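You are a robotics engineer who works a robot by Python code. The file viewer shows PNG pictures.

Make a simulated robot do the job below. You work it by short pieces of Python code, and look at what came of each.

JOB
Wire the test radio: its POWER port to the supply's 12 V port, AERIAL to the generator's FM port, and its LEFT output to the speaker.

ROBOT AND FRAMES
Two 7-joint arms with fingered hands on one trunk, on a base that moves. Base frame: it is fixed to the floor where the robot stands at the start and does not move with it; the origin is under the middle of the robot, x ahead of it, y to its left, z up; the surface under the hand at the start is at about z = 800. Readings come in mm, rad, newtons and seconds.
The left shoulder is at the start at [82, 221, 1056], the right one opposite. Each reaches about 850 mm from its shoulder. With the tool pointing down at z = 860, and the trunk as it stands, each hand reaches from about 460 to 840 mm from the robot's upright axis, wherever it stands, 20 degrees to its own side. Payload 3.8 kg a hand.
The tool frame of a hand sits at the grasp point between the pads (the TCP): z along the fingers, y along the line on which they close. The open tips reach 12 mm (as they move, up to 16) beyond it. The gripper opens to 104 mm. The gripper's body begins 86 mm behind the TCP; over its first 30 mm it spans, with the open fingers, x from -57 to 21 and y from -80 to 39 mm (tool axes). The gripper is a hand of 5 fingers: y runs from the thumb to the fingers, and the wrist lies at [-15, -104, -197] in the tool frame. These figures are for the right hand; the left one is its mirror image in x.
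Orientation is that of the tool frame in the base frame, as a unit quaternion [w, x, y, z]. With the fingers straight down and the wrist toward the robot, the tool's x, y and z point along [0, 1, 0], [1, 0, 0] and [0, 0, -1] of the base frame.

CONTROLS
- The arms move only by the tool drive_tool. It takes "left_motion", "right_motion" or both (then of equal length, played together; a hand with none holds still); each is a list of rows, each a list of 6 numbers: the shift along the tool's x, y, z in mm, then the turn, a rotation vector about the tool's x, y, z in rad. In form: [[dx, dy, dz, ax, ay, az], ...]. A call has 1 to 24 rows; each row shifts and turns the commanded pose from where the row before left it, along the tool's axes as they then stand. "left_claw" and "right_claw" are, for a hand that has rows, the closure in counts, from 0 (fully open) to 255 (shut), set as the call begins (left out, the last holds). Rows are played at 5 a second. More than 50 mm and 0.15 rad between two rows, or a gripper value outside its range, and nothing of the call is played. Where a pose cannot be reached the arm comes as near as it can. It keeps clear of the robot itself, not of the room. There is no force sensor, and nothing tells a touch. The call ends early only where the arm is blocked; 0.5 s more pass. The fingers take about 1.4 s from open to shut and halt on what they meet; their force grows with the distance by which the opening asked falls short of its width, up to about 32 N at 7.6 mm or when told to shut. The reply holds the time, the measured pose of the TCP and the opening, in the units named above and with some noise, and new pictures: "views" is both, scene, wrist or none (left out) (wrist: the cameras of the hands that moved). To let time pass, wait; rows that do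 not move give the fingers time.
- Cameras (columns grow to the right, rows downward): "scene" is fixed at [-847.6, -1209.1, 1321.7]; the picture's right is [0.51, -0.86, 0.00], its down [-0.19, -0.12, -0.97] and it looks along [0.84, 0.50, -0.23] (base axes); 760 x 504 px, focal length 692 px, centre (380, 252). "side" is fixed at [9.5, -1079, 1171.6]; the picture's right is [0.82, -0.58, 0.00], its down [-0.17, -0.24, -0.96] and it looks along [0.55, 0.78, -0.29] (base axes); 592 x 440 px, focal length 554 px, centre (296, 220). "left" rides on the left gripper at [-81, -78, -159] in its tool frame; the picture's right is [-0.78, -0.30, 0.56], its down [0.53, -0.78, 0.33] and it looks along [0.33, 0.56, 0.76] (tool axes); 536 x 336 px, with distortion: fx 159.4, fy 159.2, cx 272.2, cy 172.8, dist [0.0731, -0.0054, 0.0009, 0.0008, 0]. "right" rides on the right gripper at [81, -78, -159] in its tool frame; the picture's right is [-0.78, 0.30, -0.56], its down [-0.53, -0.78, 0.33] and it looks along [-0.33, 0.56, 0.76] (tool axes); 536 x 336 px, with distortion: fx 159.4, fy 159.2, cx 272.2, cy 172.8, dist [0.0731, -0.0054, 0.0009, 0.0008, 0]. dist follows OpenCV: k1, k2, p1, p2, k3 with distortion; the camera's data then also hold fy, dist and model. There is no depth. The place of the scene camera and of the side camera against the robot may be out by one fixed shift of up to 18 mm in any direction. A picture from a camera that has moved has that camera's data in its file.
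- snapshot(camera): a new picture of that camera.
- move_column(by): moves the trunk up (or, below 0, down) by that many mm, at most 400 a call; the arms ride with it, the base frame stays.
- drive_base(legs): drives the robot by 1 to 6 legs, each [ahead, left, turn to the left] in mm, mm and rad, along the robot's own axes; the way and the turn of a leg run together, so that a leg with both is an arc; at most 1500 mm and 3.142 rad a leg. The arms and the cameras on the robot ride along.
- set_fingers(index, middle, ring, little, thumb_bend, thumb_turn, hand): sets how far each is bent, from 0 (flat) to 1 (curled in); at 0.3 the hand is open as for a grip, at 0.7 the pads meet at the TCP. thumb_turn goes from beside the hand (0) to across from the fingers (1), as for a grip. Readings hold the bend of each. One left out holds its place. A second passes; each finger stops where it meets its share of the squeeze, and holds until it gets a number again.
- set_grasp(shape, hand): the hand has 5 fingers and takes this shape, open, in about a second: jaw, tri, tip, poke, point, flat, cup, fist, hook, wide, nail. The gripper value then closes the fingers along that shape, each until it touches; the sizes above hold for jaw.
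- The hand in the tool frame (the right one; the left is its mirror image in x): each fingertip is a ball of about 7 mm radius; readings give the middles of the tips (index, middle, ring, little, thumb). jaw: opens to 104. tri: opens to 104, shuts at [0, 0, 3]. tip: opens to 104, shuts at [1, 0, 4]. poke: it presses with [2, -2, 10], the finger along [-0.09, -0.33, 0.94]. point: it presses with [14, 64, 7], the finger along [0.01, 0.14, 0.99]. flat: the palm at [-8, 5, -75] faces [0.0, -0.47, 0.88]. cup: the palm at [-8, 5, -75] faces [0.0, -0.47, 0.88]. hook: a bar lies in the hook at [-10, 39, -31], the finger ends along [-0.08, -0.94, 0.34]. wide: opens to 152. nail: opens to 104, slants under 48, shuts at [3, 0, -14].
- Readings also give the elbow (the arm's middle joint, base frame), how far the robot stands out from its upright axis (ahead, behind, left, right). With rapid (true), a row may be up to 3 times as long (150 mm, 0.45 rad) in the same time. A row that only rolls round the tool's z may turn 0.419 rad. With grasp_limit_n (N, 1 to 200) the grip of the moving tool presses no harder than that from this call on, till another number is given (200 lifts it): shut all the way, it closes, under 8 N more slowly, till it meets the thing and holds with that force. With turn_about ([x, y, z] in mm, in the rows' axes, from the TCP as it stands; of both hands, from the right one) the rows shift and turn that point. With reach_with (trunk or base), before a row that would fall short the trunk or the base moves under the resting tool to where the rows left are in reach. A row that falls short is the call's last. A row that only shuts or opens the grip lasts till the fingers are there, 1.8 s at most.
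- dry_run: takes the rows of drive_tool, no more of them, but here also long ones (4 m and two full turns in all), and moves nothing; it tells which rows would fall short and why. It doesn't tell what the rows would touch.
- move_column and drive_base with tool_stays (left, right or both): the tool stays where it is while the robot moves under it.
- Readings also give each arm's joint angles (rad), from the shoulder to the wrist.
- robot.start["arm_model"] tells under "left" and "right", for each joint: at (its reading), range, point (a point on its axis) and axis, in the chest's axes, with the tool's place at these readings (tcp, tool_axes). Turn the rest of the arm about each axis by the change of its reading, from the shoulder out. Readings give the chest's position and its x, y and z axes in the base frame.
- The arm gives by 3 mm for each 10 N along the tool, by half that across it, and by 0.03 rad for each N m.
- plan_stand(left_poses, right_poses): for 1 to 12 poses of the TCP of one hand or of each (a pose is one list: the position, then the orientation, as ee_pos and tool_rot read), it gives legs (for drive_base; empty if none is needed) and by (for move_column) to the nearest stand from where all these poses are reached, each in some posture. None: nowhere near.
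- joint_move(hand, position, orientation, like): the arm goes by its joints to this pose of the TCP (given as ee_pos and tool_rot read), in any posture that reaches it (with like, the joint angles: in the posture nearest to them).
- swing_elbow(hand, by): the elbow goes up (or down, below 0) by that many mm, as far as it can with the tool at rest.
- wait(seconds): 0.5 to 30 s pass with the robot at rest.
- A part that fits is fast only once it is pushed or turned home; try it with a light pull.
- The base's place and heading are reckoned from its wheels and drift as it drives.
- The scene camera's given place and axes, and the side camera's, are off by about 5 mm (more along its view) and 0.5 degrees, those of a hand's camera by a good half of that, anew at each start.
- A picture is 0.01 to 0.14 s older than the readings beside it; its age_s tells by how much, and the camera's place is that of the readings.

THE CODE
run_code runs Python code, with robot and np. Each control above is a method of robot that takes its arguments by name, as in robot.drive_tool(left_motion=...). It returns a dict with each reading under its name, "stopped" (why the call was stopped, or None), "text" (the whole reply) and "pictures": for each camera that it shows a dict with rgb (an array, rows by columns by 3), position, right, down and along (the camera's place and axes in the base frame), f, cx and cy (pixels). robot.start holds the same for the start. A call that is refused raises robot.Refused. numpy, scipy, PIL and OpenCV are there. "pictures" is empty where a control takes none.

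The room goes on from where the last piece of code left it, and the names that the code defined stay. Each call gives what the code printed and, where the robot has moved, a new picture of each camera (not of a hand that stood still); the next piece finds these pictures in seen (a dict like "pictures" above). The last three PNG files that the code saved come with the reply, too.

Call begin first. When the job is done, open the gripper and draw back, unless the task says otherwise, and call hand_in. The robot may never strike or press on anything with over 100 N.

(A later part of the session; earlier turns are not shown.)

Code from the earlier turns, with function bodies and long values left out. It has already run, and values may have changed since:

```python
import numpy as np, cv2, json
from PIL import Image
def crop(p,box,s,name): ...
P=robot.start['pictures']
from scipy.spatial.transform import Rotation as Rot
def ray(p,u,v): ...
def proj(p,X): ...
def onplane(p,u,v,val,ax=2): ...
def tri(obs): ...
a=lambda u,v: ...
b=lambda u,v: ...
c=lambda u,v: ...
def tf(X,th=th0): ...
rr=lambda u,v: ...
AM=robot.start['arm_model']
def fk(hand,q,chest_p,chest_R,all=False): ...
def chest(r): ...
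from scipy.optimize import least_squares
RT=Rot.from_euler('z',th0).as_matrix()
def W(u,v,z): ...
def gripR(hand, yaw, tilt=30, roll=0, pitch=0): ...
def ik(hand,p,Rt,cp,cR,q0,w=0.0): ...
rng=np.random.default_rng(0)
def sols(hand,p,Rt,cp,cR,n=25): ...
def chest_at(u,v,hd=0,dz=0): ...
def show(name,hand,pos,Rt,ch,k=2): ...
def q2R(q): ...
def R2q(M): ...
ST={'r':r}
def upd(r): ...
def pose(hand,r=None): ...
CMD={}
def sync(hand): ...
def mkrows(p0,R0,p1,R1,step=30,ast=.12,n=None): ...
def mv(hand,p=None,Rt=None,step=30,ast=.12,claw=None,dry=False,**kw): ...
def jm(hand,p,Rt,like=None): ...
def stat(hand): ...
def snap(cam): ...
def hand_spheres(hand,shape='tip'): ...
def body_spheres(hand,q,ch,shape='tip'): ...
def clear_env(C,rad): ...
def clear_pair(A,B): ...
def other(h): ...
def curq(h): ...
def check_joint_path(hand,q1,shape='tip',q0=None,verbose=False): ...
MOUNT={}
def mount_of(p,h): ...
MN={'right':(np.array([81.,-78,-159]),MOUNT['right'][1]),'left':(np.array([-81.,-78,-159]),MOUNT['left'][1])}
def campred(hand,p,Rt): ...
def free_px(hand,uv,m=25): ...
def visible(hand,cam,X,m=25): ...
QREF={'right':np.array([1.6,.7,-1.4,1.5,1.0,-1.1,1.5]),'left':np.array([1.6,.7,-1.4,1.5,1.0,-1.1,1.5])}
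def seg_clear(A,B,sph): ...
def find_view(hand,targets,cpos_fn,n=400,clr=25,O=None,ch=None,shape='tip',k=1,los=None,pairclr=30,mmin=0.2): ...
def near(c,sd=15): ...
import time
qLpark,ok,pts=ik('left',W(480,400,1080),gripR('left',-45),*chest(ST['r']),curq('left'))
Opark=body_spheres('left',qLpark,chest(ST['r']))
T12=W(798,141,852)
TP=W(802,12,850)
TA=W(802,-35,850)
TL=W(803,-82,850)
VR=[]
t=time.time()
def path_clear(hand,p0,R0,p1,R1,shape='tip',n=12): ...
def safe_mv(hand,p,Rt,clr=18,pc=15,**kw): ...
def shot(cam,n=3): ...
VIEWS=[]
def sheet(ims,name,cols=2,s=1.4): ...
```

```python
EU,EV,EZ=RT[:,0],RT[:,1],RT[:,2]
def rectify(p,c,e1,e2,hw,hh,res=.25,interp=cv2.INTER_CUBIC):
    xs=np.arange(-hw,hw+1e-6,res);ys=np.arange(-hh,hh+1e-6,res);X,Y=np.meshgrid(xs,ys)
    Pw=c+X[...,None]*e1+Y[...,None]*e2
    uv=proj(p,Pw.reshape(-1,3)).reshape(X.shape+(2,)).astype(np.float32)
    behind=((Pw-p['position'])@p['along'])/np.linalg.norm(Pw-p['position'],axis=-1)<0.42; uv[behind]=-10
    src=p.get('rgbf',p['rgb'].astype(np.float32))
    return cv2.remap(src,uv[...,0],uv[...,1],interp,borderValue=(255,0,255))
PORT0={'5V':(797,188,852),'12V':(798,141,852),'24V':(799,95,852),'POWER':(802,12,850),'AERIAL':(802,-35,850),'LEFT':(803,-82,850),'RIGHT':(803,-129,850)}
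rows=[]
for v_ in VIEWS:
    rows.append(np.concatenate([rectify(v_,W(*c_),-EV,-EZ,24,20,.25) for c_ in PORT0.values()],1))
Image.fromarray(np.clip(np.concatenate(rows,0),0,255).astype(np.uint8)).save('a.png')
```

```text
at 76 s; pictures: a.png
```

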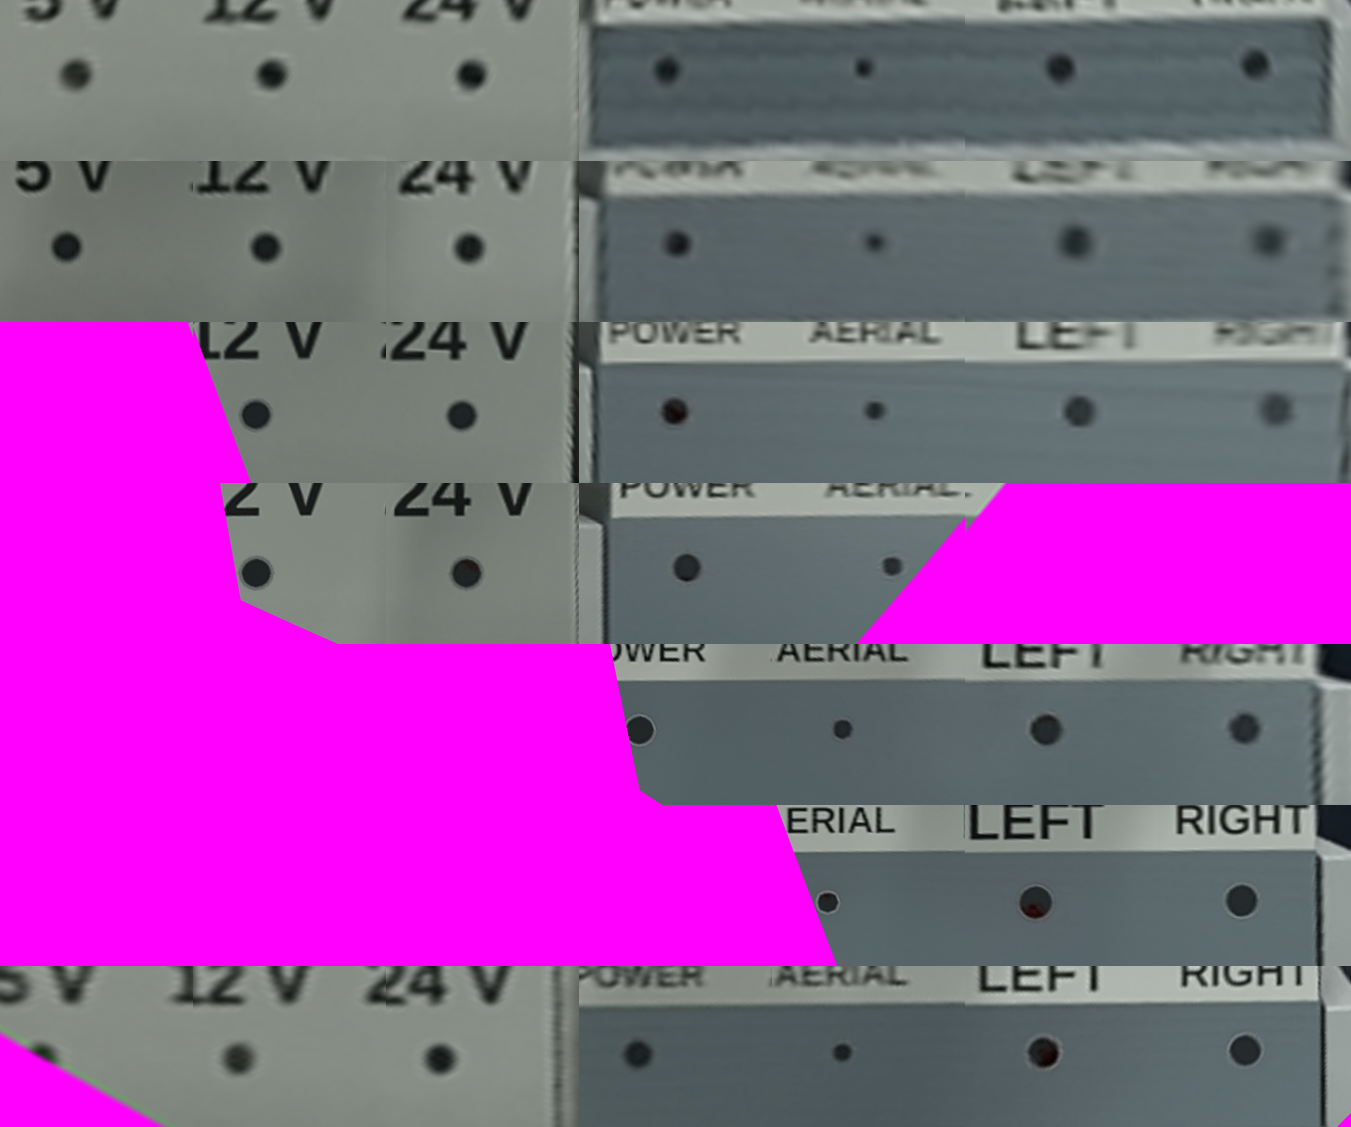

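```python
from scipy.special import erf
from scipy import ndimage as ndi
def find_hole(p,c,search=10,r0=3.3,e1=None,e2=None):
    e1=-EV if e1 is None else e1; e2=-EZ if e2 is None else e2
    res=.25; hw=search+7
    im=rectify(p,c,e1,e2,hw,hw,res); bad=(im[...,0]-im[...,1]>100); g=im[...,1].copy()
    if bad.mean()>.7: return None
    g[bad]=np.median(g[~bad])
    resp=ndi.gaussian_filter(g,r0/res*1.1)-ndi.gaussian_filter(g,r0/res*.5)
    n=g.shape[0]; xs=(np.arange(n)-(n-1)/2)*res; X,Y=np.meshgrid(xs,xs)
    resp[(np.abs(X)>search)|(np.abs(Y)>min(search,6))]=-1e9
    i,j=np.unravel_index(resp.argmax(),resp.shape); x0,y0=xs[j],xs[i]
    m=np.hypot(X-x0,Y-y0)<r0+3.2
    if (bad&(np.hypot(X-x0,Y-y0)<r0+1.5)).any(): return None
    m&=~ndi.binary_dilation(bad,iterations=3)
    def f(t):
        d=np.hypot(X[m]-t[0],Y[m]-t[1]); s=.5*(1+erf((d-t[2])/(abs(t[3])*1.414)))
        return t[4]+(t[5]+t[6]*(X[m]-x0)+t[7]*(Y[m]-y0)-t[4])*s-g[m]
    s=least_squares(f,[x0,y0,r0,.5,g[m].min(),np.percentile(g[m],80),0,0],loss='soft_l1',f_scale=4)
    Pw=c+s.x[0]*e1+s.x[1]*e2
    return proj(p,Pw),s.x[2],Pw,np.sqrt(np.mean(s.fun**2))
RAD={'5V':3.4,'12V':3.4,'24V':3.4,'POWER':3.3,'AERIAL':2.3,'LEFT':3.8,'RIGHT':3.8,'FM':2.3,'AM':2.3,'SPK':3.8}
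OBS=[]
for i,v_ in enumerate(VIEWS):
    for k,c_ in PORT0.items():
        o=find_hole(v_,W(*c_)+W(0,5,2),search=9,r0=RAD[k])
        if o is not None: OBS.append((i,k,o[0])); print(i,k,o[0],'r %.2f'%o[1],tf(o[2]),'rms %.1f'%o[3])
def cam_from(p,mode,mt):
    # mt: mount correction (3 shift, 3 turn) in camera / tool axes
    h=p['cam']; q=dict(p)
    if mode=='cam':
        Rc=np.stack([p['right'],p['down'],p['along']],1); U_,_,Vt=np.linalg.svd(Rc); Rc=U_@Vt; pos=p['position']
    else:
        tp,tR=pose(h,p['r']) if mode=='ee' else fk(h,p['r'][h+'_joint angles'],*chest(p['r']))
        Rc=tR@MN[h][1]; pos=tp+tR@MN[h][0]
    q['position']=pos+Rc@mt[:3]; Rc=Rc@Rot.from_rotvec(np.array(mt[3:6])/200).as_matrix()
    q['right'],q['down'],q['along']=Rc.T
    if len(mt)>6: q['f']=p['f']*(1+mt[6]/200);q['fy']=p['fy']*(1+mt[6]/200)
    return q
keys=list(PORT0)
for mode in['cam','ee','fk']:
    def f(x):
        cams=[cam_from(v_,mode,x[:6]) for v_ in VIEWS]
        return np.concatenate([proj(cams[i],x[6+3*keys.index(k):9+3*keys.index(k)])-uv for i,k,uv in OBS])
    s=least_squares(f,np.r_[np.zeros(6),np.concatenate([W(*PORT0[k]) for k in keys])],loss='soft_l1',f_scale=.5)
    print(mode,'rms %.2f'%np.sqrt(np.mean(s.fun**2)),s.x[:6]); print((s.x[6:].reshape(-1,3)@RT).round(2).tolist())
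```

```text
0 5V [ 97.8 148.4] r 3.58 [797.  193.1 853.5] rms 3.4
0 12V [139.4 143.6] r 3.37 [798.  145.4 853.4] rms 4.0
0 24V [177.  139.2] r 3.38 [799.   97.7 853.3] rms 4.1
0 POWER [235.9 131.6] r 2.85 [802.   14.  852.5] rms 2.7
0 AERIAL [266.8 127.4] r 1.93 [802.  -33.9 853.1] rms 3.9
0 LEFT [296.4 123.1] r 3.33 [803.  -81.8 853. ] rms 3.0
0 RIGHT [325.5 118.6] r 3.25 [ 803.  -129.2  854. ] rms 3.7
1 5V [155.1 102.7] r 3.58 [797.  195.5 850.6] rms 2.3
1 12V [176.5 151. ] r 3.51 [798.  146.9 850.4] rms 2.3
1 24V [191.8 187.2] r 3.48 [799.   98.3 850.3] rms 2.5
1 POWER [210.6 234.2] r 2.93 [802.   11.4 849.3] rms 2.9
1 AERIAL [218.6 255. ] r 1.64 [802.  -36.6 849.7] rms 1.5
1 LEFT [225.5 272.8] r 3.81 [803.  -85.5 849.8] rms 2.2
1 RIGHT [231.1 288.3] r 3.60 [ 803.  -132.8  850. ] rms 2.4
2 12V [117.2  19.2] r 3.61 [798.  149.4 848.9] rms 3.2
2 24V [131.5 113.9] r 3.60 [799.  100.2 848.7] rms 2.1
2 POWER [141.6 211. ] r 3.09 [802.   12.2 847.6] rms 4.1
2 AERIAL [144.  248.4] r 2.17 [802.  -36.6 847.9] rms 2.7
2 LEFT [145.4 278.7] r 3.76 [803.  -86.5 847.7] rms 3.2
2 RIGHT [146.6 303.8] r 3.98 [ 803.  -134.5  848.2] rms 2.5
3 12V [36.4 18.3] r 3.73 [798.  149.3 849.6] rms 5.3
3 24V [102.7 151.1] r 3.71 [799.   99.  849.6] rms 4.2
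3 POWER [156.6 278.8] r 3.41 [802.    9.1 848.9] rms 3.7
3 AERIAL [174.4 328.5] r 2.29 [802.  -41.  849.3] rms 3.4
4 AERIAL [122.6 129.7] r 2.34 [802.  -28.6 848.8] rms 2.6
4 LEFT [152.2 188.2] r 3.82 [803.  -78.2 848.6] rms 3.9
4 RIGHT [169.4 224.2] r 3.76 [ 803.  -126.6  849. ] rms 2.9
5 LEFT [ 99.3 136.7] r 3.96 [803.  -75.5 845.7] rms 6.8
5 RIGHT [112.7 220.3] r 3.82 [ 803.  -125.8  846.2] rms 4.3
6 12V [262.   15.4] r 3.61 [798.  153.7 848.8] rms 3.1
6 24V [244.8  33.9] r 3.49 [799.  105.5 848.8] rms 3.0
6 POWER [205.9  74. ] r 3.34 [802.   21.3 848. ] rms 1.6
6 AERIAL [175.9 103.5] r 2.15 [802.  -28.5 848.5] rms 1.9
6 LEFT [135.8 141. ] r 3.62 [803.  -77.6 848.4] rms 6.9
6 RIGHT [ 77.4 192.7] r 3.72 [ 803.  -126.7  849. ] rms 4.4
cam rms 0.97 [-6.3 -0.4  7.8 -0.3  1.8  1.1]
[[801.13, 192.51, 848.96], [800.86, 145.0, 850.44], [800.97, 98.1, 850.64], [802.08, 16.12, 850.48], [802.82, -30.47, 850.02], [802.96, -76.27, 849.59], [804.3, -123.37, 849.59]]
ee rms 0.60 [-0.3  0.2  5.8  0.5 -2.   0. ]
[[793.01, 191.78, 852.11], [794.58, 145.18, 851.08], [795.35, 98.2, 851.09], [796.21, 16.1, 851.22], [796.96, -31.11, 851.5], [796.79, -76.73, 851.48], [797.82, -123.47, 851.43]]
fk rms 0.54 [-0.4  2.4  5.2  1.3 -1.4 -0.3]
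[[791.2, 191.16, 851.77], [791.82, 144.95, 851.24], [793.27, 97.93, 851.13], [794.79, 15.36, 851.36], [795.66, -31.58, 851.6], [796.79, -79.12, 851.25], [797.55, -126.0, 851.49]]
at 76 s; pictures: none, as the robot has not moved
```

```python
def cam_from2(p,mode,mt):
    q=cam_from(p,mode,mt[:7])
    if len(mt)>7:
        q['cx']=p['cx']+mt[7];q['cy']=p['cy']+mt[8]
    if len(mt)>9:
        d=np.array(p['dist']).copy(); d[0]+=mt[9]/200; q['dist']=d
    return q
for npar in (7,9,10):
  for mode in['cam','ee','fk']:
    def f(x):
        cams=[cam_from2(v_,mode,x[:npar]) for v_ in VIEWS]
        return np.concatenate([proj(cams[i],x[npar+3*keys.index(k):npar+3+3*keys.index(k)])-uv for i,k,uv in OBS])
    s=least_squares(f,np.r_[np.zeros(npar),np.concatenate([W(*PORT0[k]) for k in keys])],loss='soft_l1',f_scale=.5)
    print(npar,mode,'rms %.2f'%np.sqrt(np.mean(s.fun**2)),s.x[:npar],(s.x[npar:].reshape(-1,3)@RT).round(1)[[1,3,5]].tolist())
    if npar==7: print('    ',[(i,k,s.fun.reshape(-1,2)[j].round(1).tolist()) for j,(i,k,uv) in enumerate(OBS) if k in('12V','POWER','LEFT')])
for v_ in VIEWS:
    m=mount_of(v_,'right'); print(m[0],np.degrees(Rot.from_matrix(m[1]@MN['right'][1].T).as_rotvec()).round(2).tolist(),v_['r']['robot x, y, heading'],v_['r']['chest position'])
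```

```text
7 cam rms 0.96 [-5.7 -0.5  7.2 -0.2  1.2  1.1  1.5] [[801.0, 145.5, 850.3], [802.1, 16.2, 850.5], [803.2, -76.1, 849.4]]
     [(0, '12V', [-0.7, -0.2]), (0, 'POWER', [0.1, -0.0]), (0, 'LEFT', [-0.5, 0.6]), (1, '12V', [0.9, -0.0]), (1, 'POWER', [0.8, 0.4]), (1, 'LEFT', [-0.1, 0.3]), (2, '12V', [3.0, -0.1]), (2, 'POWER', [1.6, -0.0]), (2, 'LEFT', [0.1, -0.0]), (3, '12V', [-0.7, 0.3]), (3, 'POWER', [-0.7, -0.0]), (4, 'LEFT', [-1.2, -0.2]), (5, 'LEFT', [4.2, 0.4]), (6, '12V', [-0.4, -0.2]), (6, 'POWER', [-0.1, -0.2]), (6, 'LEFT', [-0.2, -1.4])]
7 ee rms 0.58 [-0.5  0.3  6.1  0.5 -1.7 -0.  -0.7] [[794.5, 145.0, 851.2], [796.1, 16.0, 851.2], [796.6, -76.8, 851.6]]
     [(0, '12V', [0.3, -0.3]), (0, 'POWER', [-0.1, 0.1]), (0, 'LEFT', [-0.1, 0.3]), (1, '12V', [-0.6, -0.1]), (1, 'POWER', [-0.2, -0.1]), (1, 'LEFT', [-0.1, 0.2]), (2, '12V', [-1.3, 0.1]), (2, 'POWER', [0.1, 0.0]), (2, 'LEFT', [0.5, 0.1]), (3, '12V', [0.3, -0.2]), (3, 'POWER', [0.0, 0.0]), (4, 'LEFT', [-2.1, -0.6]), (5, 'LEFT', [0.3, 0.7]), (6, '12V', [0.6, 0.2]), (6, 'POWER', [-0.0, 0.1]), (6, 'LEFT', [0.0, -0.9])]
7 fk rms 0.52 [-0.8  2.7  5.9  1.4 -0.6 -0.3 -1.9] [[791.2, 144.3, 851.7], [794.5, 15.1, 851.5], [796.5, -79.6, 851.4]]
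     [(0, '12V', [-0.3, 0.1]), (0, 'POWER', [-0.1, 0.2]), (0, 'LEFT', [0.3, 0.1]), (1, '12V', [-0.4, 0.3]), (1, 'POWER', [-0.1, 0.0]), (1, 'LEFT', [-0.1, 0.2]), (2, '12V', [0.0, -0.3]), (2, 'POWER', [0.7, -0.1]), (2, 'LEFT', [0.9, -0.2]), (3, '12V', [0.0, 0.3]), (3, 'POWER', [-0.1, 0.2]), (4, 'LEFT', [-0.1, 0.6]), (5, 'LEFT', [0.2, -1.5]), (6, '12V', [0.6, 0.2]), (6, 'POWER', [-0.1, -0.0]), (6, 'LEFT', [-1.5, 0.0])]
9 cam rms 0.96 [-5.7 -0.5  7.3 -0.1  0.9  1.1  1.5 -0.2 -0.1] [[801.0, 145.5, 850.3], [802.1, 16.2, 850.5], [803.2, -76.2, 849.4]]
9 ee rms 0.56 [-0.4  0.2  6.   1.  -2.   0.1 -0.7 -0.2 -0.7] [[794.1, 145.1, 851.1], [795.9, 16.0, 851.3], [796.4, -76.9, 851.5]]
9 fk rms 0.49 [-0.8  2.7  5.6  2.2 -0.7  0.  -2.  -0.1 -1.1] [[790.7, 144.5, 851.6], [794.3, 15.1, 851.4], [796.5, -79.8, 851.1]]
10 cam rms 0.95 [-6.1 -0.5  7.5  0.2  2.1  1.1  1.8  0.6 -0.5 -2. ] [[800.3, 145.5, 850.1], [802.2, 16.1, 850.4], [803.1, -76.2, 849.5]]
10 ee rms 0.53 [ 0.1  0.2  5.5  0.7 -3.1  0.1 -1.  -0.9 -0.3  2.3] [[794.9, 145.2, 851.3], [795.8, 16.0, 851.4], [796.6, -76.9, 851.6]]
10 fk rms 0.50 [-0.5  2.7  5.2  2.  -1.2  0.  -2.1 -0.3 -0.9  1.3] [[791.0, 144.6, 851.7], [794.2, 15.1, 851.4], [796.5, -79.8, 851.1]]
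[  82.4  -75.  -159.5] [-0.09, 0.14, -0.13] [100.7, 129.6, -0.428] [138.2, 108.2, 1065.6]
[  81.5  -75.6 -158.8] [-0.03, 0.22, -0.13] [100.7, 129.6, -0.428] [138.5, 108.1, 1065.2]
[  80.6  -75.9 -158.4] [-0.13, 0.23, -0.09] [100.7, 129.6, -0.428] [138.4, 108.1, 1065.4]
[  78.9  -75.7 -158.7] [-0.01, 0.24, -0.1] [100.7, 129.6, -0.428] [138.5, 108.9, 1065.0]
[  83.2  -75.2 -159.7] [-0.01, 0.16, -0.08] [100.7, 129.6, -0.428] [138.3, 108.9, 1065.4]
[  81.5  -76.6 -158.1] [-0.13, 0.21, -0.13] [100.7, 129.6, -0.428] [138.4, 108.9, 1065.3]
[  79.8  -78.4 -156.5] [-0.07, 0.06, -0.01] [100.7, 129.6, -0.428] [137.6, 108.9, 1066.3]
at 76 s; pictures: none, as the robot has not moved
```

```python
MT={'right':np.array([-0.3,0.2,5.8,0.5,-2.0,0.]),'left':np.zeros(6)}
def cal(p): return cam_from(p,'ee',MT[p['cam']])
PV=[]
Tr=W(673,84,806);Tw=W(571,168,806);Tb=W(519,78,807)
for c_,tg in [((630,90,900),[Tr+W(0,25,0),Tr-W(0,25,0)]),((700,40,900),[Tr+W(0,25,0),Tr-W(0,25,0)]),((560,150,910),[Tw+W(0,25,0),Tw-W(0,25,0)]),((530,90,910),[Tb+W(0,45,0),Tb-W(0,25,0)])]:
    s=find_view('right',tg,near(c_,12),n=60,clr=30)
    if s: PV.append(s[0]); print(c_,round(s[0][0]),tf(s[0][1]),tf(s[0][4]),s[0][3].round(2).tolist())
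    else: print(c_,None)
```

```text
(630, 90, 900) None
(700, 40, 900) None
(560, 150, 910) 33 [688.8 251.8 840.2] [534.4 152.2 904.8] [2.03, 0.21, -1.98, 1.45, 1.27, -0.57, -0.81]
(530, 90, 910) None
at 76 s; pictures: none, as the robot has not moved
```

```python
PV=[]
for c_,tg in [((600,90,925),[Tr+W(0,25,0),Tr-W(0,25,0)]),((690,-20,925),[Tr+W(0,25,0),Tr-W(0,25,0)]),((540,120,930),[Tw+W(0,25,0),Tw-W(0,25,0)]),((490,20,930),[Tb+W(0,45,0),Tb-W(0,25,0)])]:
    s=find_view('right',tg,near(c_,15),n=80,clr=25)
    if s: PV.append(s[0]); print(c_,round(s[0][0]),tf(s[0][1]),tf(s[0][4]),s[0][3].round(2).tolist())
    else: print(c_,None)
mv('right',CMD['right'][0]+W(-80,0,40))
PVW=[]
for _,p,Rt,q,cp in PV:
    r=safe_mv('right',p,Rt); upd(robot.wait(seconds=.5)); stat('right')
    PVW.append(shot('right'))
sheet(PVW,'a.png')
rows=[np.concatenate([rectify(cal(v_),T,-EV,-EU,55,25,.25) for T in (Tr,Tw,Tb)],1) for v_ in PVW]
Image.fromarray(np.clip(np.concatenate(rows,0),0,255).astype(np.uint8)).save('b.png')
```

```text
(600, 90, 925) 12 [733.7 -13.4 846.2] [592.5  89.1 932.6] [1.8, 0.71, -1.68, 1.63, 0.62, -1.07, 0.75]
code5:28: RuntimeWarning: divide by zero encountered in scalar divide
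  n=np.abs(dq).max(); q=np.clip(q+dq*min(1,.5/n),lo,hi)
(690, -20, 925) 17 [695.  180.5 911.9] [691.3 -13.7 925.4] [1.2, 0.63, -1.01, 1.56, 1.78, -0.62, 2.56]
(540, 120, 930) 17 [697.7 145.5 852.7] [521.4 120.6 931.5] [1.67, 0.73, -1.64, 1.73, 0.46, -0.42, 0.88]
(490, 20, 930) 26 [652.5  67.3 860.2] [482.9  14.6 940. ] [1.9, 0.9, -1.75, 1.87, 1.3, -0.58, -0.47]
right T [733.5 -13.2 846.8] err [-0.2  0.3  0.6] rot [-0.27, 0.02, 0.1] open 35.2 q [2.072, 0.656, -2.025, 1.642, 0.73, -0.962, 0.92] elb [ 363.8 -222.  1099.8]
right T [693.4 180.1 912.1] err [-1.6 -0.3  0.2] rot [0.16, -0.06, 0.09] open 35.2 q [2.161, 0.529, -2.374, 1.557, -2.185, -0.41, 0.983] elb [ 370.  -194.2 1126.2]
right T [698.6 145.9 854.6] err [0.8 0.4 1.9] rot [0.05, 0.08, -0.08] open 35.2 q [1.873, 0.693, -1.906, 1.719, 0.246, -0.367, 1.26] elb [ 362.3 -228.3 1064.8]
right T [652.6  68.8 858.7] err [ 0.1  1.5 -1.5] rot [0.19, 0.18, -0.21] open 35.2 q [2.541, 0.56, -2.58, 1.866, 1.339, -0.07, -0.045] elb [ 328.9 -205.2 1209.8]
at 100 s; pictures: scene, right, side, a.png, b.png
```

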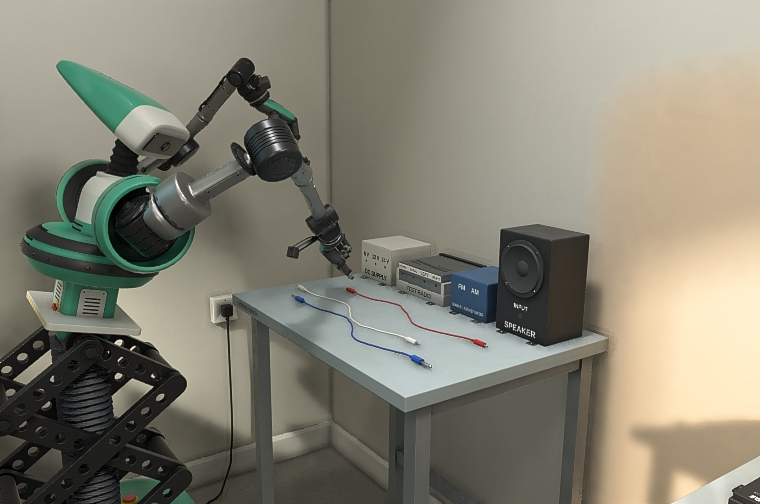

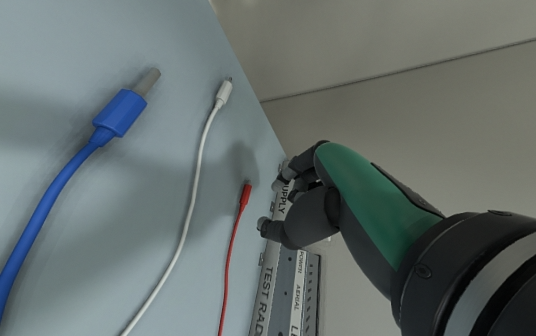

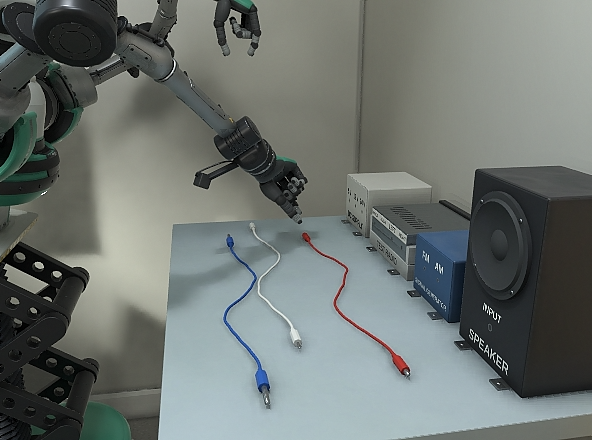

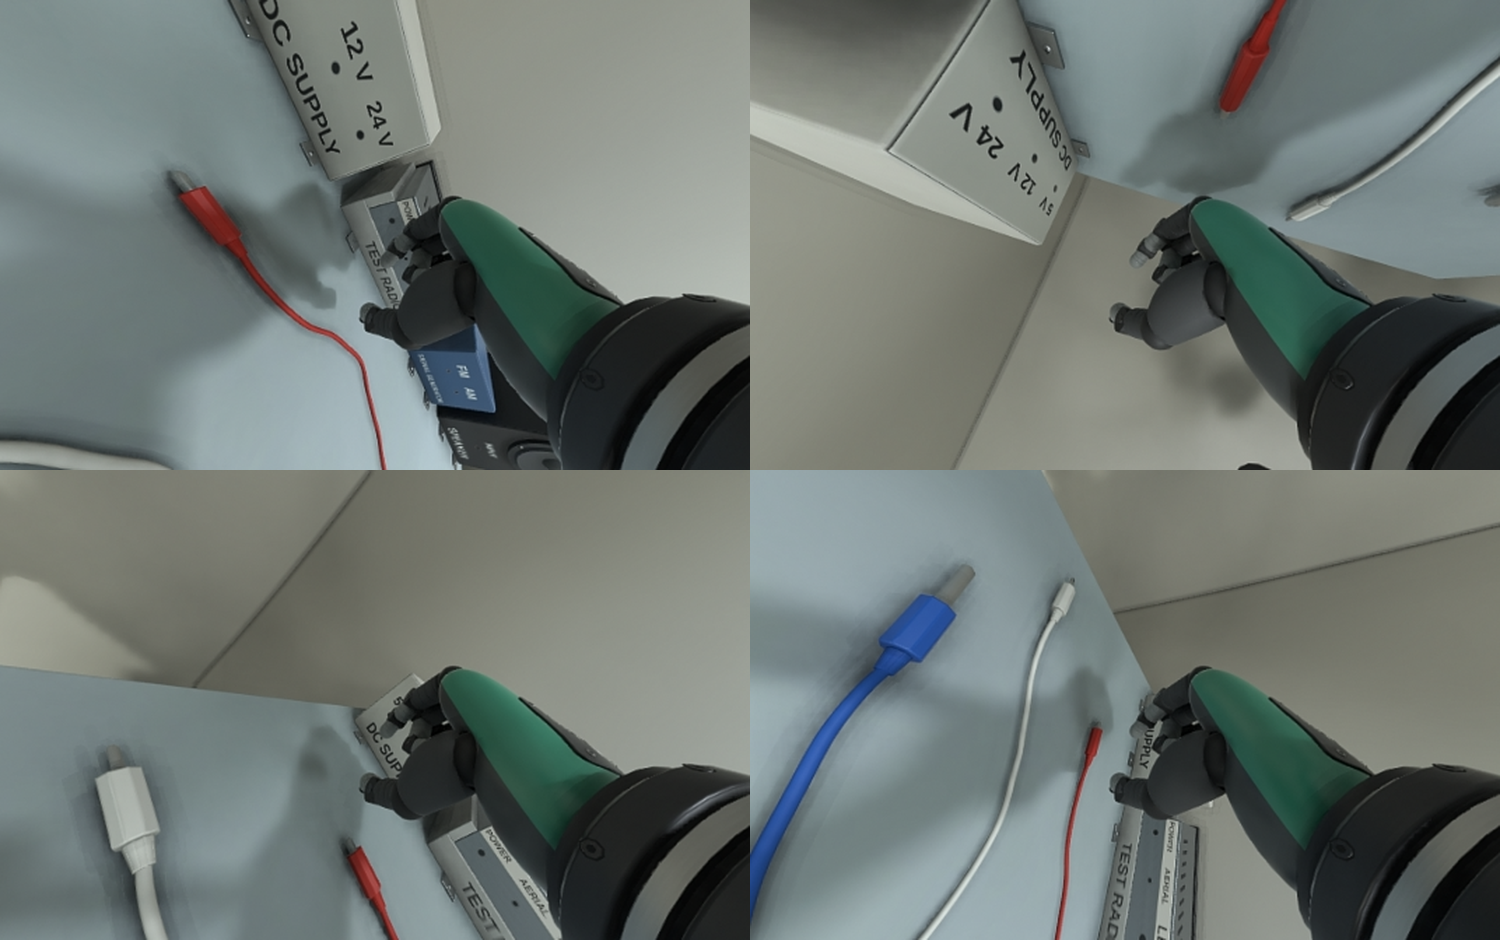

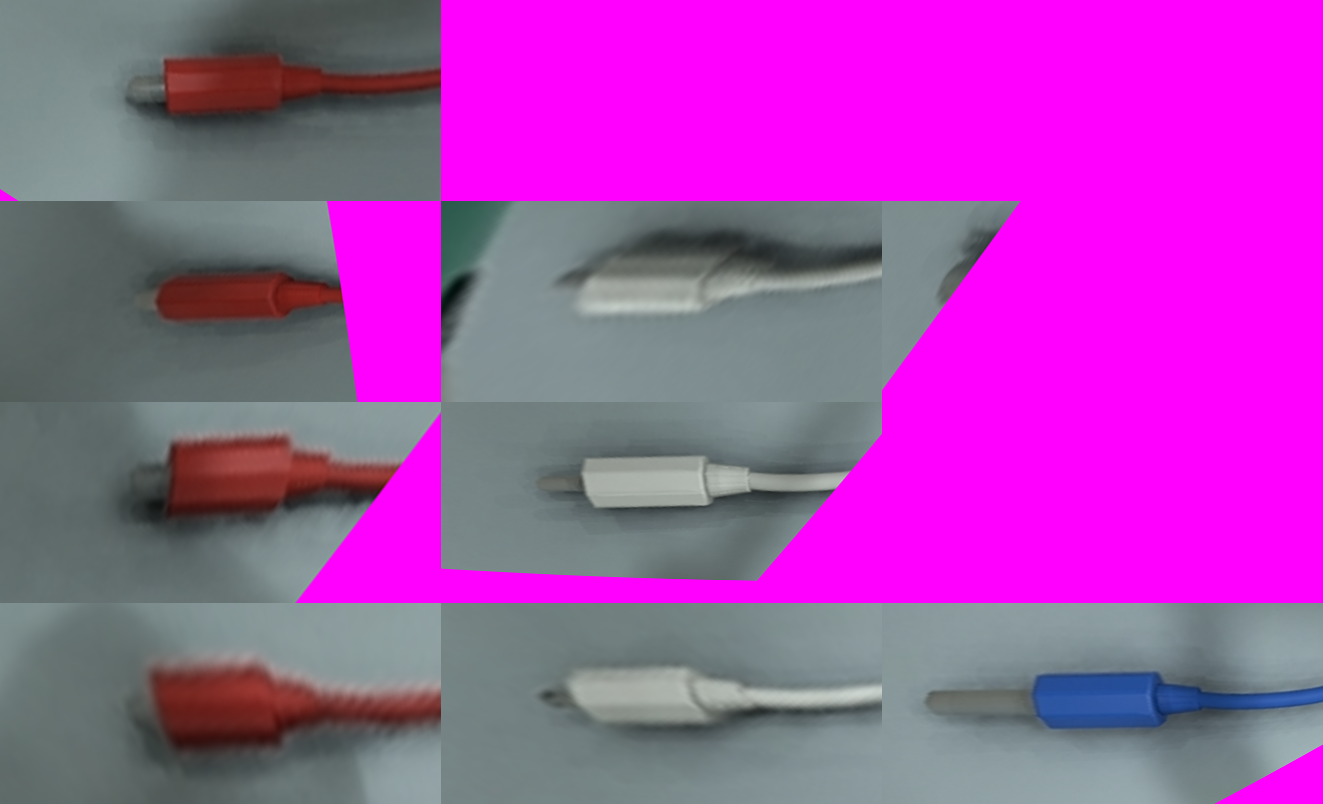

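```python
mv('right',W(640,60,980))
PIN=np.array([0.7,0,3.7])
def pinv(hand): return PIN*np.array([1 if hand=='right' else -1,1,1])
def tcp_for(hand,X,Rt): return X-Rt@pinv(hand)
Rg=gripR('right',93,30); pg=tcp_for('right',W(674.5,82,900),Rg)
q,ok,pts=ik('right',pg,Rg,*chest(ST['r']),[1.5,.9,-1.4,1.75,1.0,-.8,1.3]); print(q.round(2).tolist(),ok,check_joint_path('right',q))
r=jm('right',pg,Rg,q); stat('right')
r=mv('right',tcp_for('right',W(674.5,82,835),Rg),claw=185); upd(robot.wait(seconds=.5)); stat('right'); print(ST['r']['right_fingertips'])
s1=shot('right'); sd=shot('side')
def mark(p,pts,box,s,name=None,col=(255,255,0)):
    im=Image.fromarray(p['rgb']).crop(box); im=np.array(im.resize((int(im.width*s),int(im.height*s)),Image.BICUBIC))
    for X in pts:
        u,v=proj(p,X); cv2.drawMarker(im,(int(round((u+.5-box[0])*s-.5)),int(round((v+.5-box[1])*s-.5))),col,cv2.MARKER_CROSS,9,1)
    if name: Image.fromarray(im).save(name)
    return im
def tips(hand,r=None):
    r=r or ST['r']; p,Rt=pose(hand,r); return p+np.array(r[hand+'_fingertips'])@Rt.T
mark(cal(s1),list(tips('right')[[0,4]])+[W(674.5,82,809),W(674.5,97,809)],(200,130,360,270),7,'a.png')
crop(sd,(240,140,380,270),7,'b.png')
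```

```text
[1.66, 0.83, -1.36, 1.68, 1.29, -0.89, 1.02] True [77.55295916922731, 136.45582963765494]
right T [674.4  79.1 903.9] err [-0.3 -0.4  1. ] rot [-0.01, -0.05, -0.2] open 35.2 q [1.679, 0.834, -1.374, 1.682, 1.295, -0.888, 1.03] elb [ 334.1 -260.4 1037.5]
right T [674.2  80.  837.9] err [-0.5  0.5  0. ] rot [0.05, 0.01, -0.03] open 26.8 q [1.562, 0.831, -1.405, 1.667, 1.199, -0.775, 1.04] elb [ 331.  -257.9 1012.4]
[[-0.4, 21.1, 4.3], [-9.2, -2.2, -46.8], [-25.1, -7.5, -55.1], [-36.5, -8.2, -62.0], [-0.5, -22.1, 3.1]]
at 105 s; pictures: scene, right, side, a.png, b.png
```

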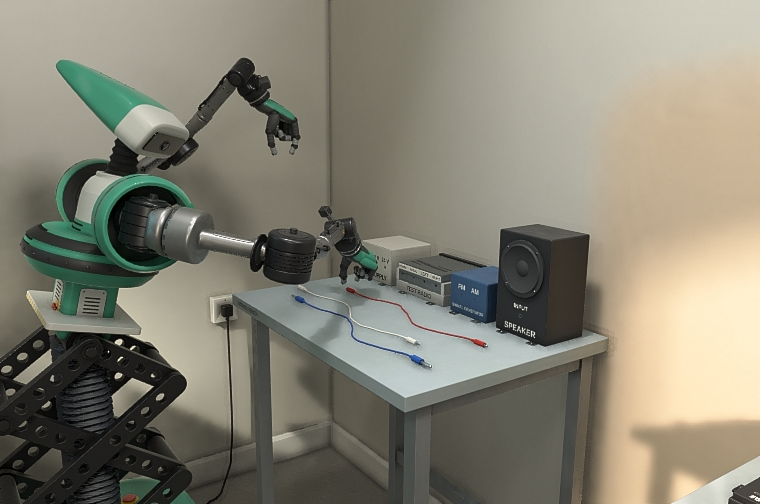

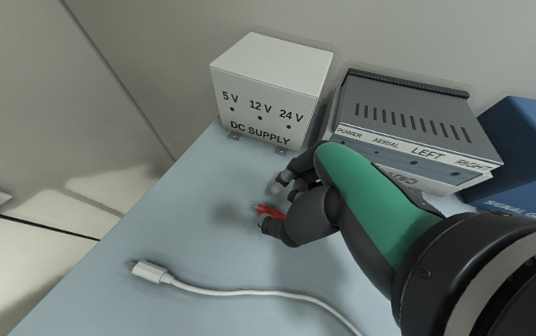

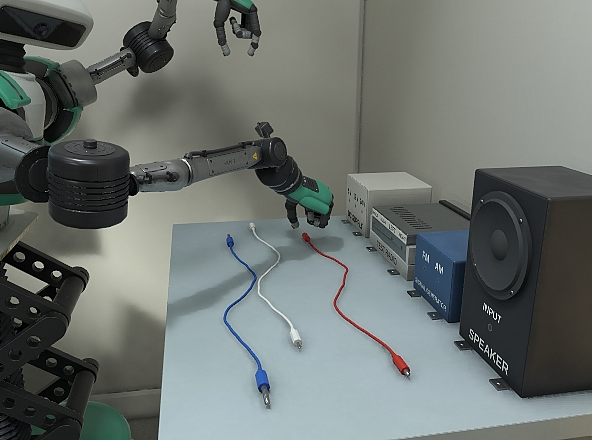

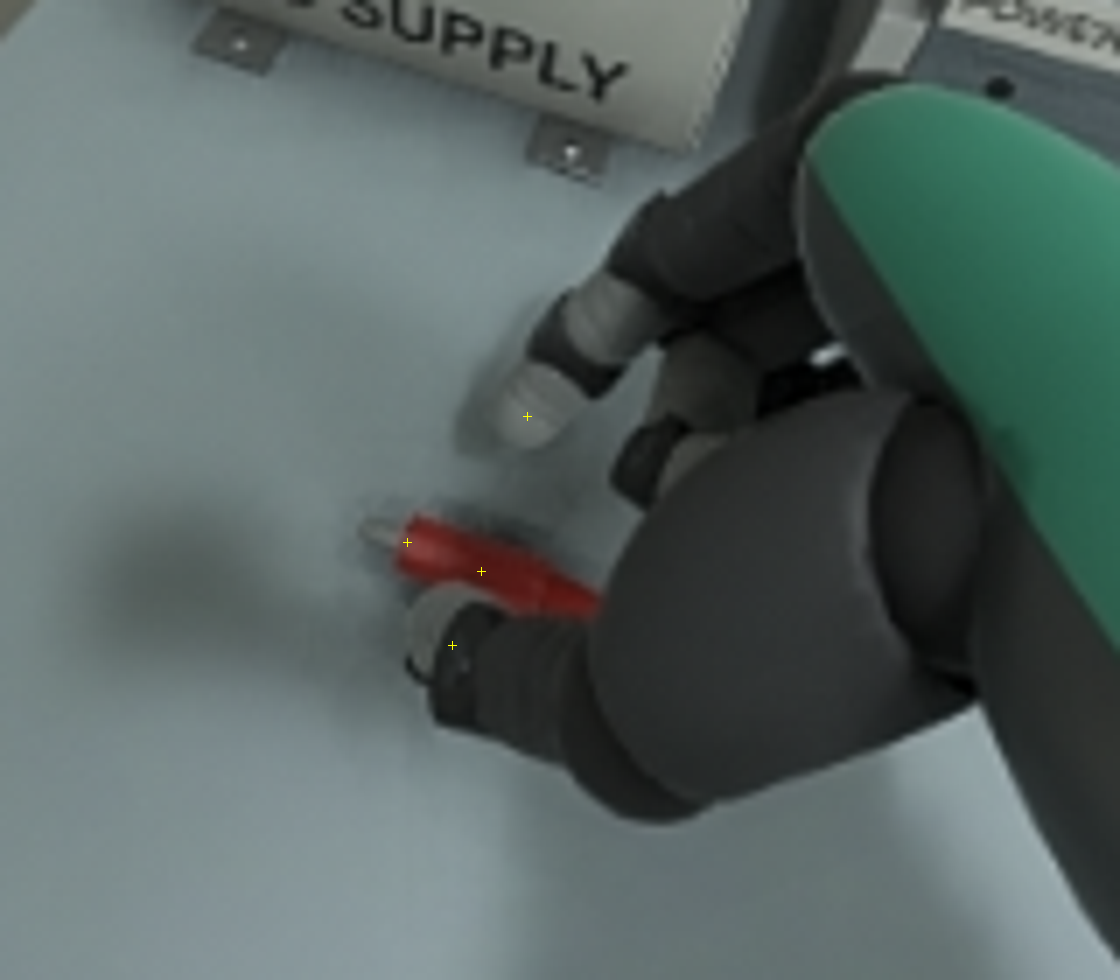

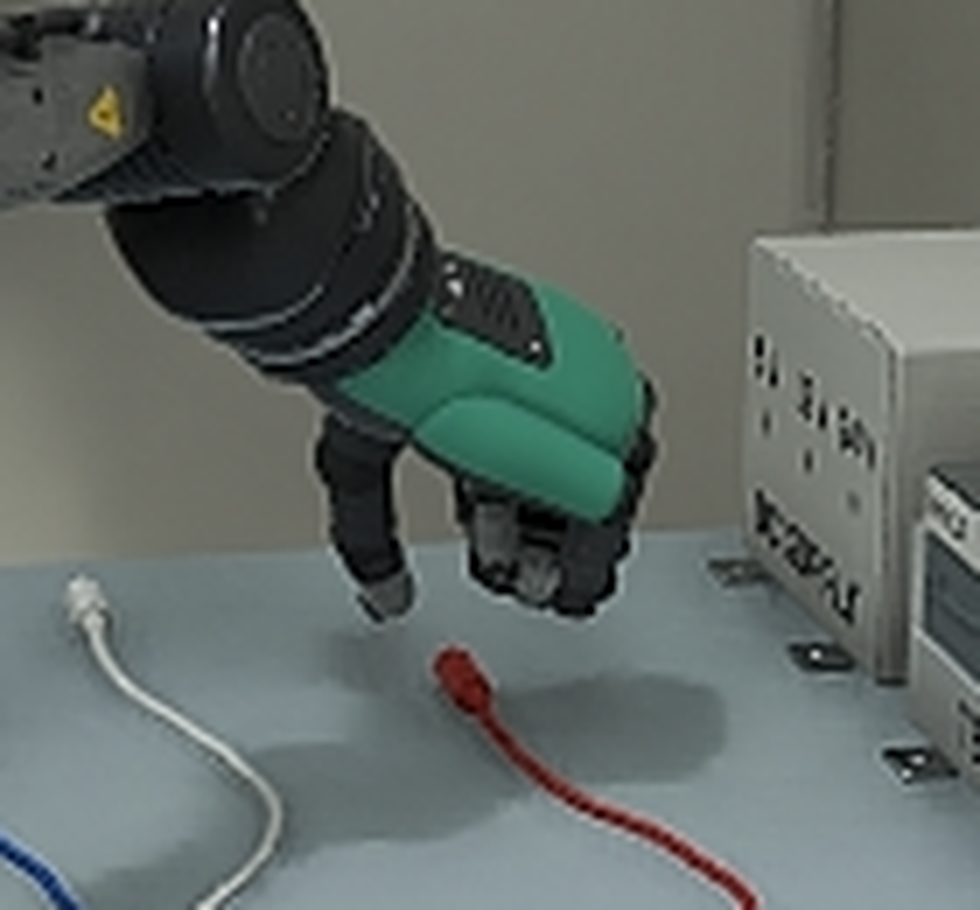

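```python
def pinch(hand):
    p,Rt=pose(hand); return p+Rt@pinv(hand)
for z in [820,814,812,810.5,809,807.5,806]:
    r=mv('right',tcp_for('right',W(674.8,82,z),Rg),step=8); e=pose('right')[0]-CMD['right'][0]
    print(z,tf(pinch('right')),RT.T@e,r['right_opening'],r['right_fingertips'][0],r['right_fingertips'][4],'fk',tf(fk('right',curq('right'),*chest(r))[0])[2])
    if e[2]>1.3: break
s1=shot('right'); sd=shot('side')
mark(cal(s1),list(tips('right')[[0,4]])+[W(674.5,82,809),W(674.5,97,809)],(220,150,330,260),8,'a.png')
crop(sd,(260,180,360,270),8,'b.png')
```

```text
820 [674.3  81.5 819.9] [-0.5 -0.5 -0.1] 26.8 [-0.4, 21.1, 4.3] [-0.5, -22.1, 3.1] fk 825.844166997022
814 [675.1  81.6 813.4] [ 0.3 -0.4 -0.6] 26.8 [-0.4, 21.1, 4.3] [-0.5, -22.1, 3.1] fk 818.0280310930063
812 [675.   81.4 812.7] [ 0.2 -0.6  0.7] 26.8 [-0.4, 21.1, 4.3] [-0.5, -22.1, 3.1] fk 816.3572705586274
810.5 [675.6  80.4 810.5] [ 0.8 -1.6  0. ] 26.8 [-0.4, 21.1, 4.3] [-0.5, -22.1, 3.1] fk 814.465380223177
809 [676.1  80.2 810.1] [ 1.3 -1.8  1.1] 26.9 [-0.4, 21.1, 4.3] [-0.5, -22.1, 3.1] fk 814.8026036071652
807.5 [674.7  82.3 809.4] [-0.2  0.3  1.9] 27.7 [-0.4, 21.1, 4.3] [1.1, -22.9, 2.5] fk 814.5091808475886
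at 108 s; pictures: scene, right, side, a.png, b.png
```

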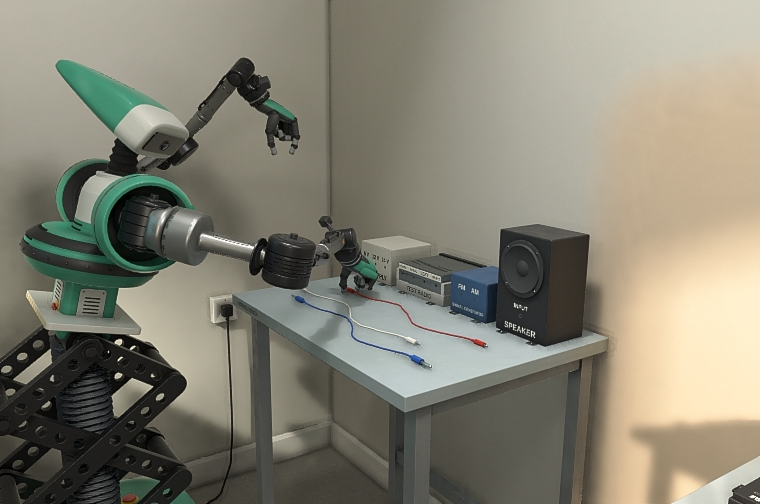

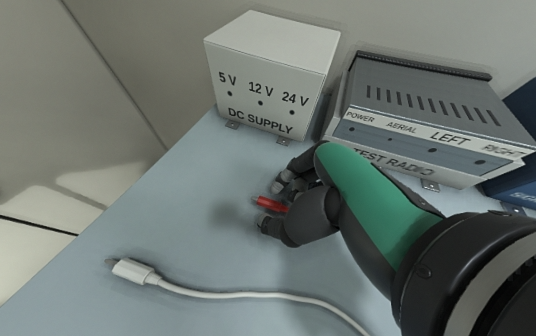

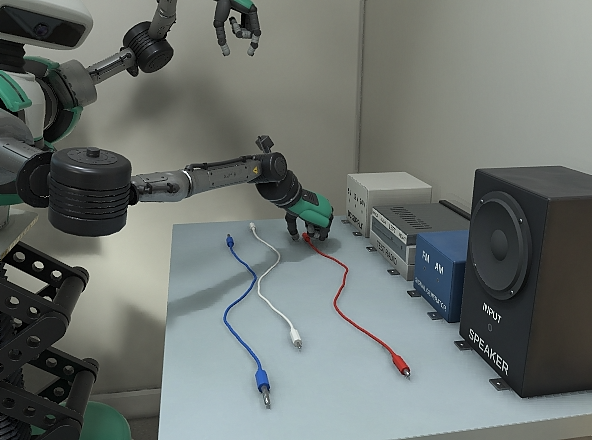

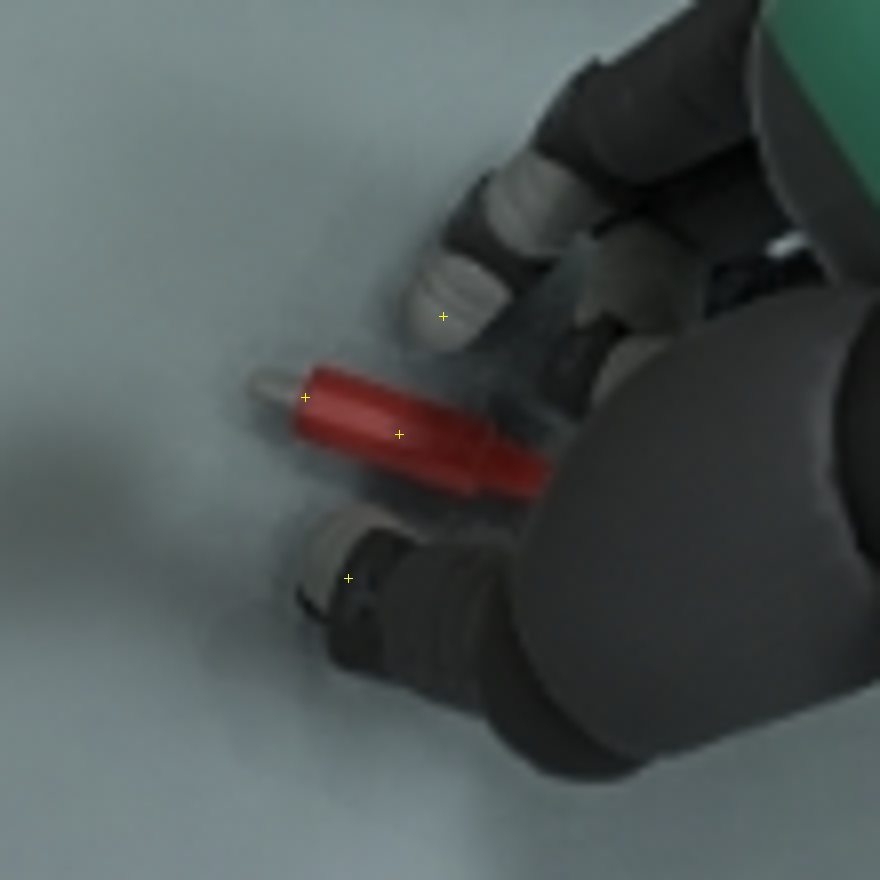

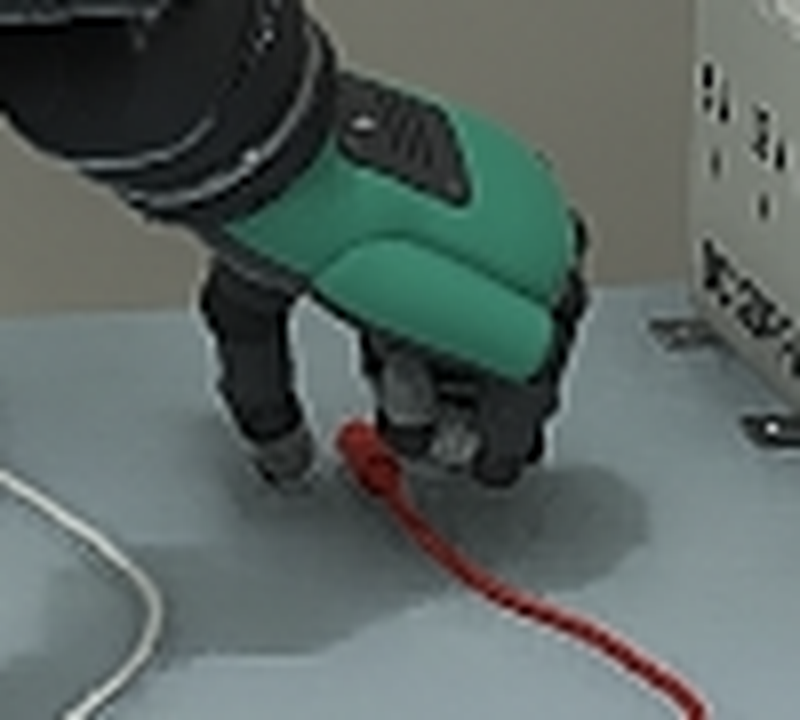

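```python
mv('right',tcp_for('right',W(674.3,82,809.8),Rg))
r=mv('right',claw=255,grasp_limit_n=10); print(r['right_opening'],r['right_fingertips'][0],r['right_fingertips'][4],r['right_bend']); stat('right')
s0=shot('right')
r=mv('right',claw=255,grasp_limit_n=30); upd(robot.wait(seconds=.5)); r=ST['r']; print(r['right_opening'],r['right_fingertips'][0],r['right_fingertips'][4],r['right_bend']); stat('right')
s1=shot('right'); sd=shot('side')
Image.fromarray(np.concatenate([mark(cal(s),list(tips('right',s['r'])[[0,4]]),(230,160,320,250),8) for s in(s0,s1)],1)).save('a.png')
crop(sd,(260,180,360,270),8,'b.png')
```

```text
0.8 [1.4, 7.2, 4.7] [0.1, -11.1, 2.7] [0.66, 0.96, 0.98, 1.0, 0.67, 1.0]
right T [673.9  81.  814.6] err [-0.5  1.4  1.9] rot [-0.05, -0.16, -0.17] open 0.8 q [1.518, 0.822, -1.412, 1.651, 1.161, -0.735, 1.045] elb [ 331.2 -257.7  999.4]
0.1 [1.4, 7.2, 4.7] [1.2, -11.8, 3.2] [0.66, 0.96, 0.98, 0.98, 0.67, 1.0]
right T [673.7  79.1 814.5] err [-0.7 -0.4  1.8] rot [-0.05, -0.16, -0.17] open 0.1 q [1.518, 0.822, -1.412, 1.649, 1.161, -0.735, 1.045] elb [ 331.2 -257.7  999.4]
at 112 s; pictures: scene, right, side, a.png, b.png
```

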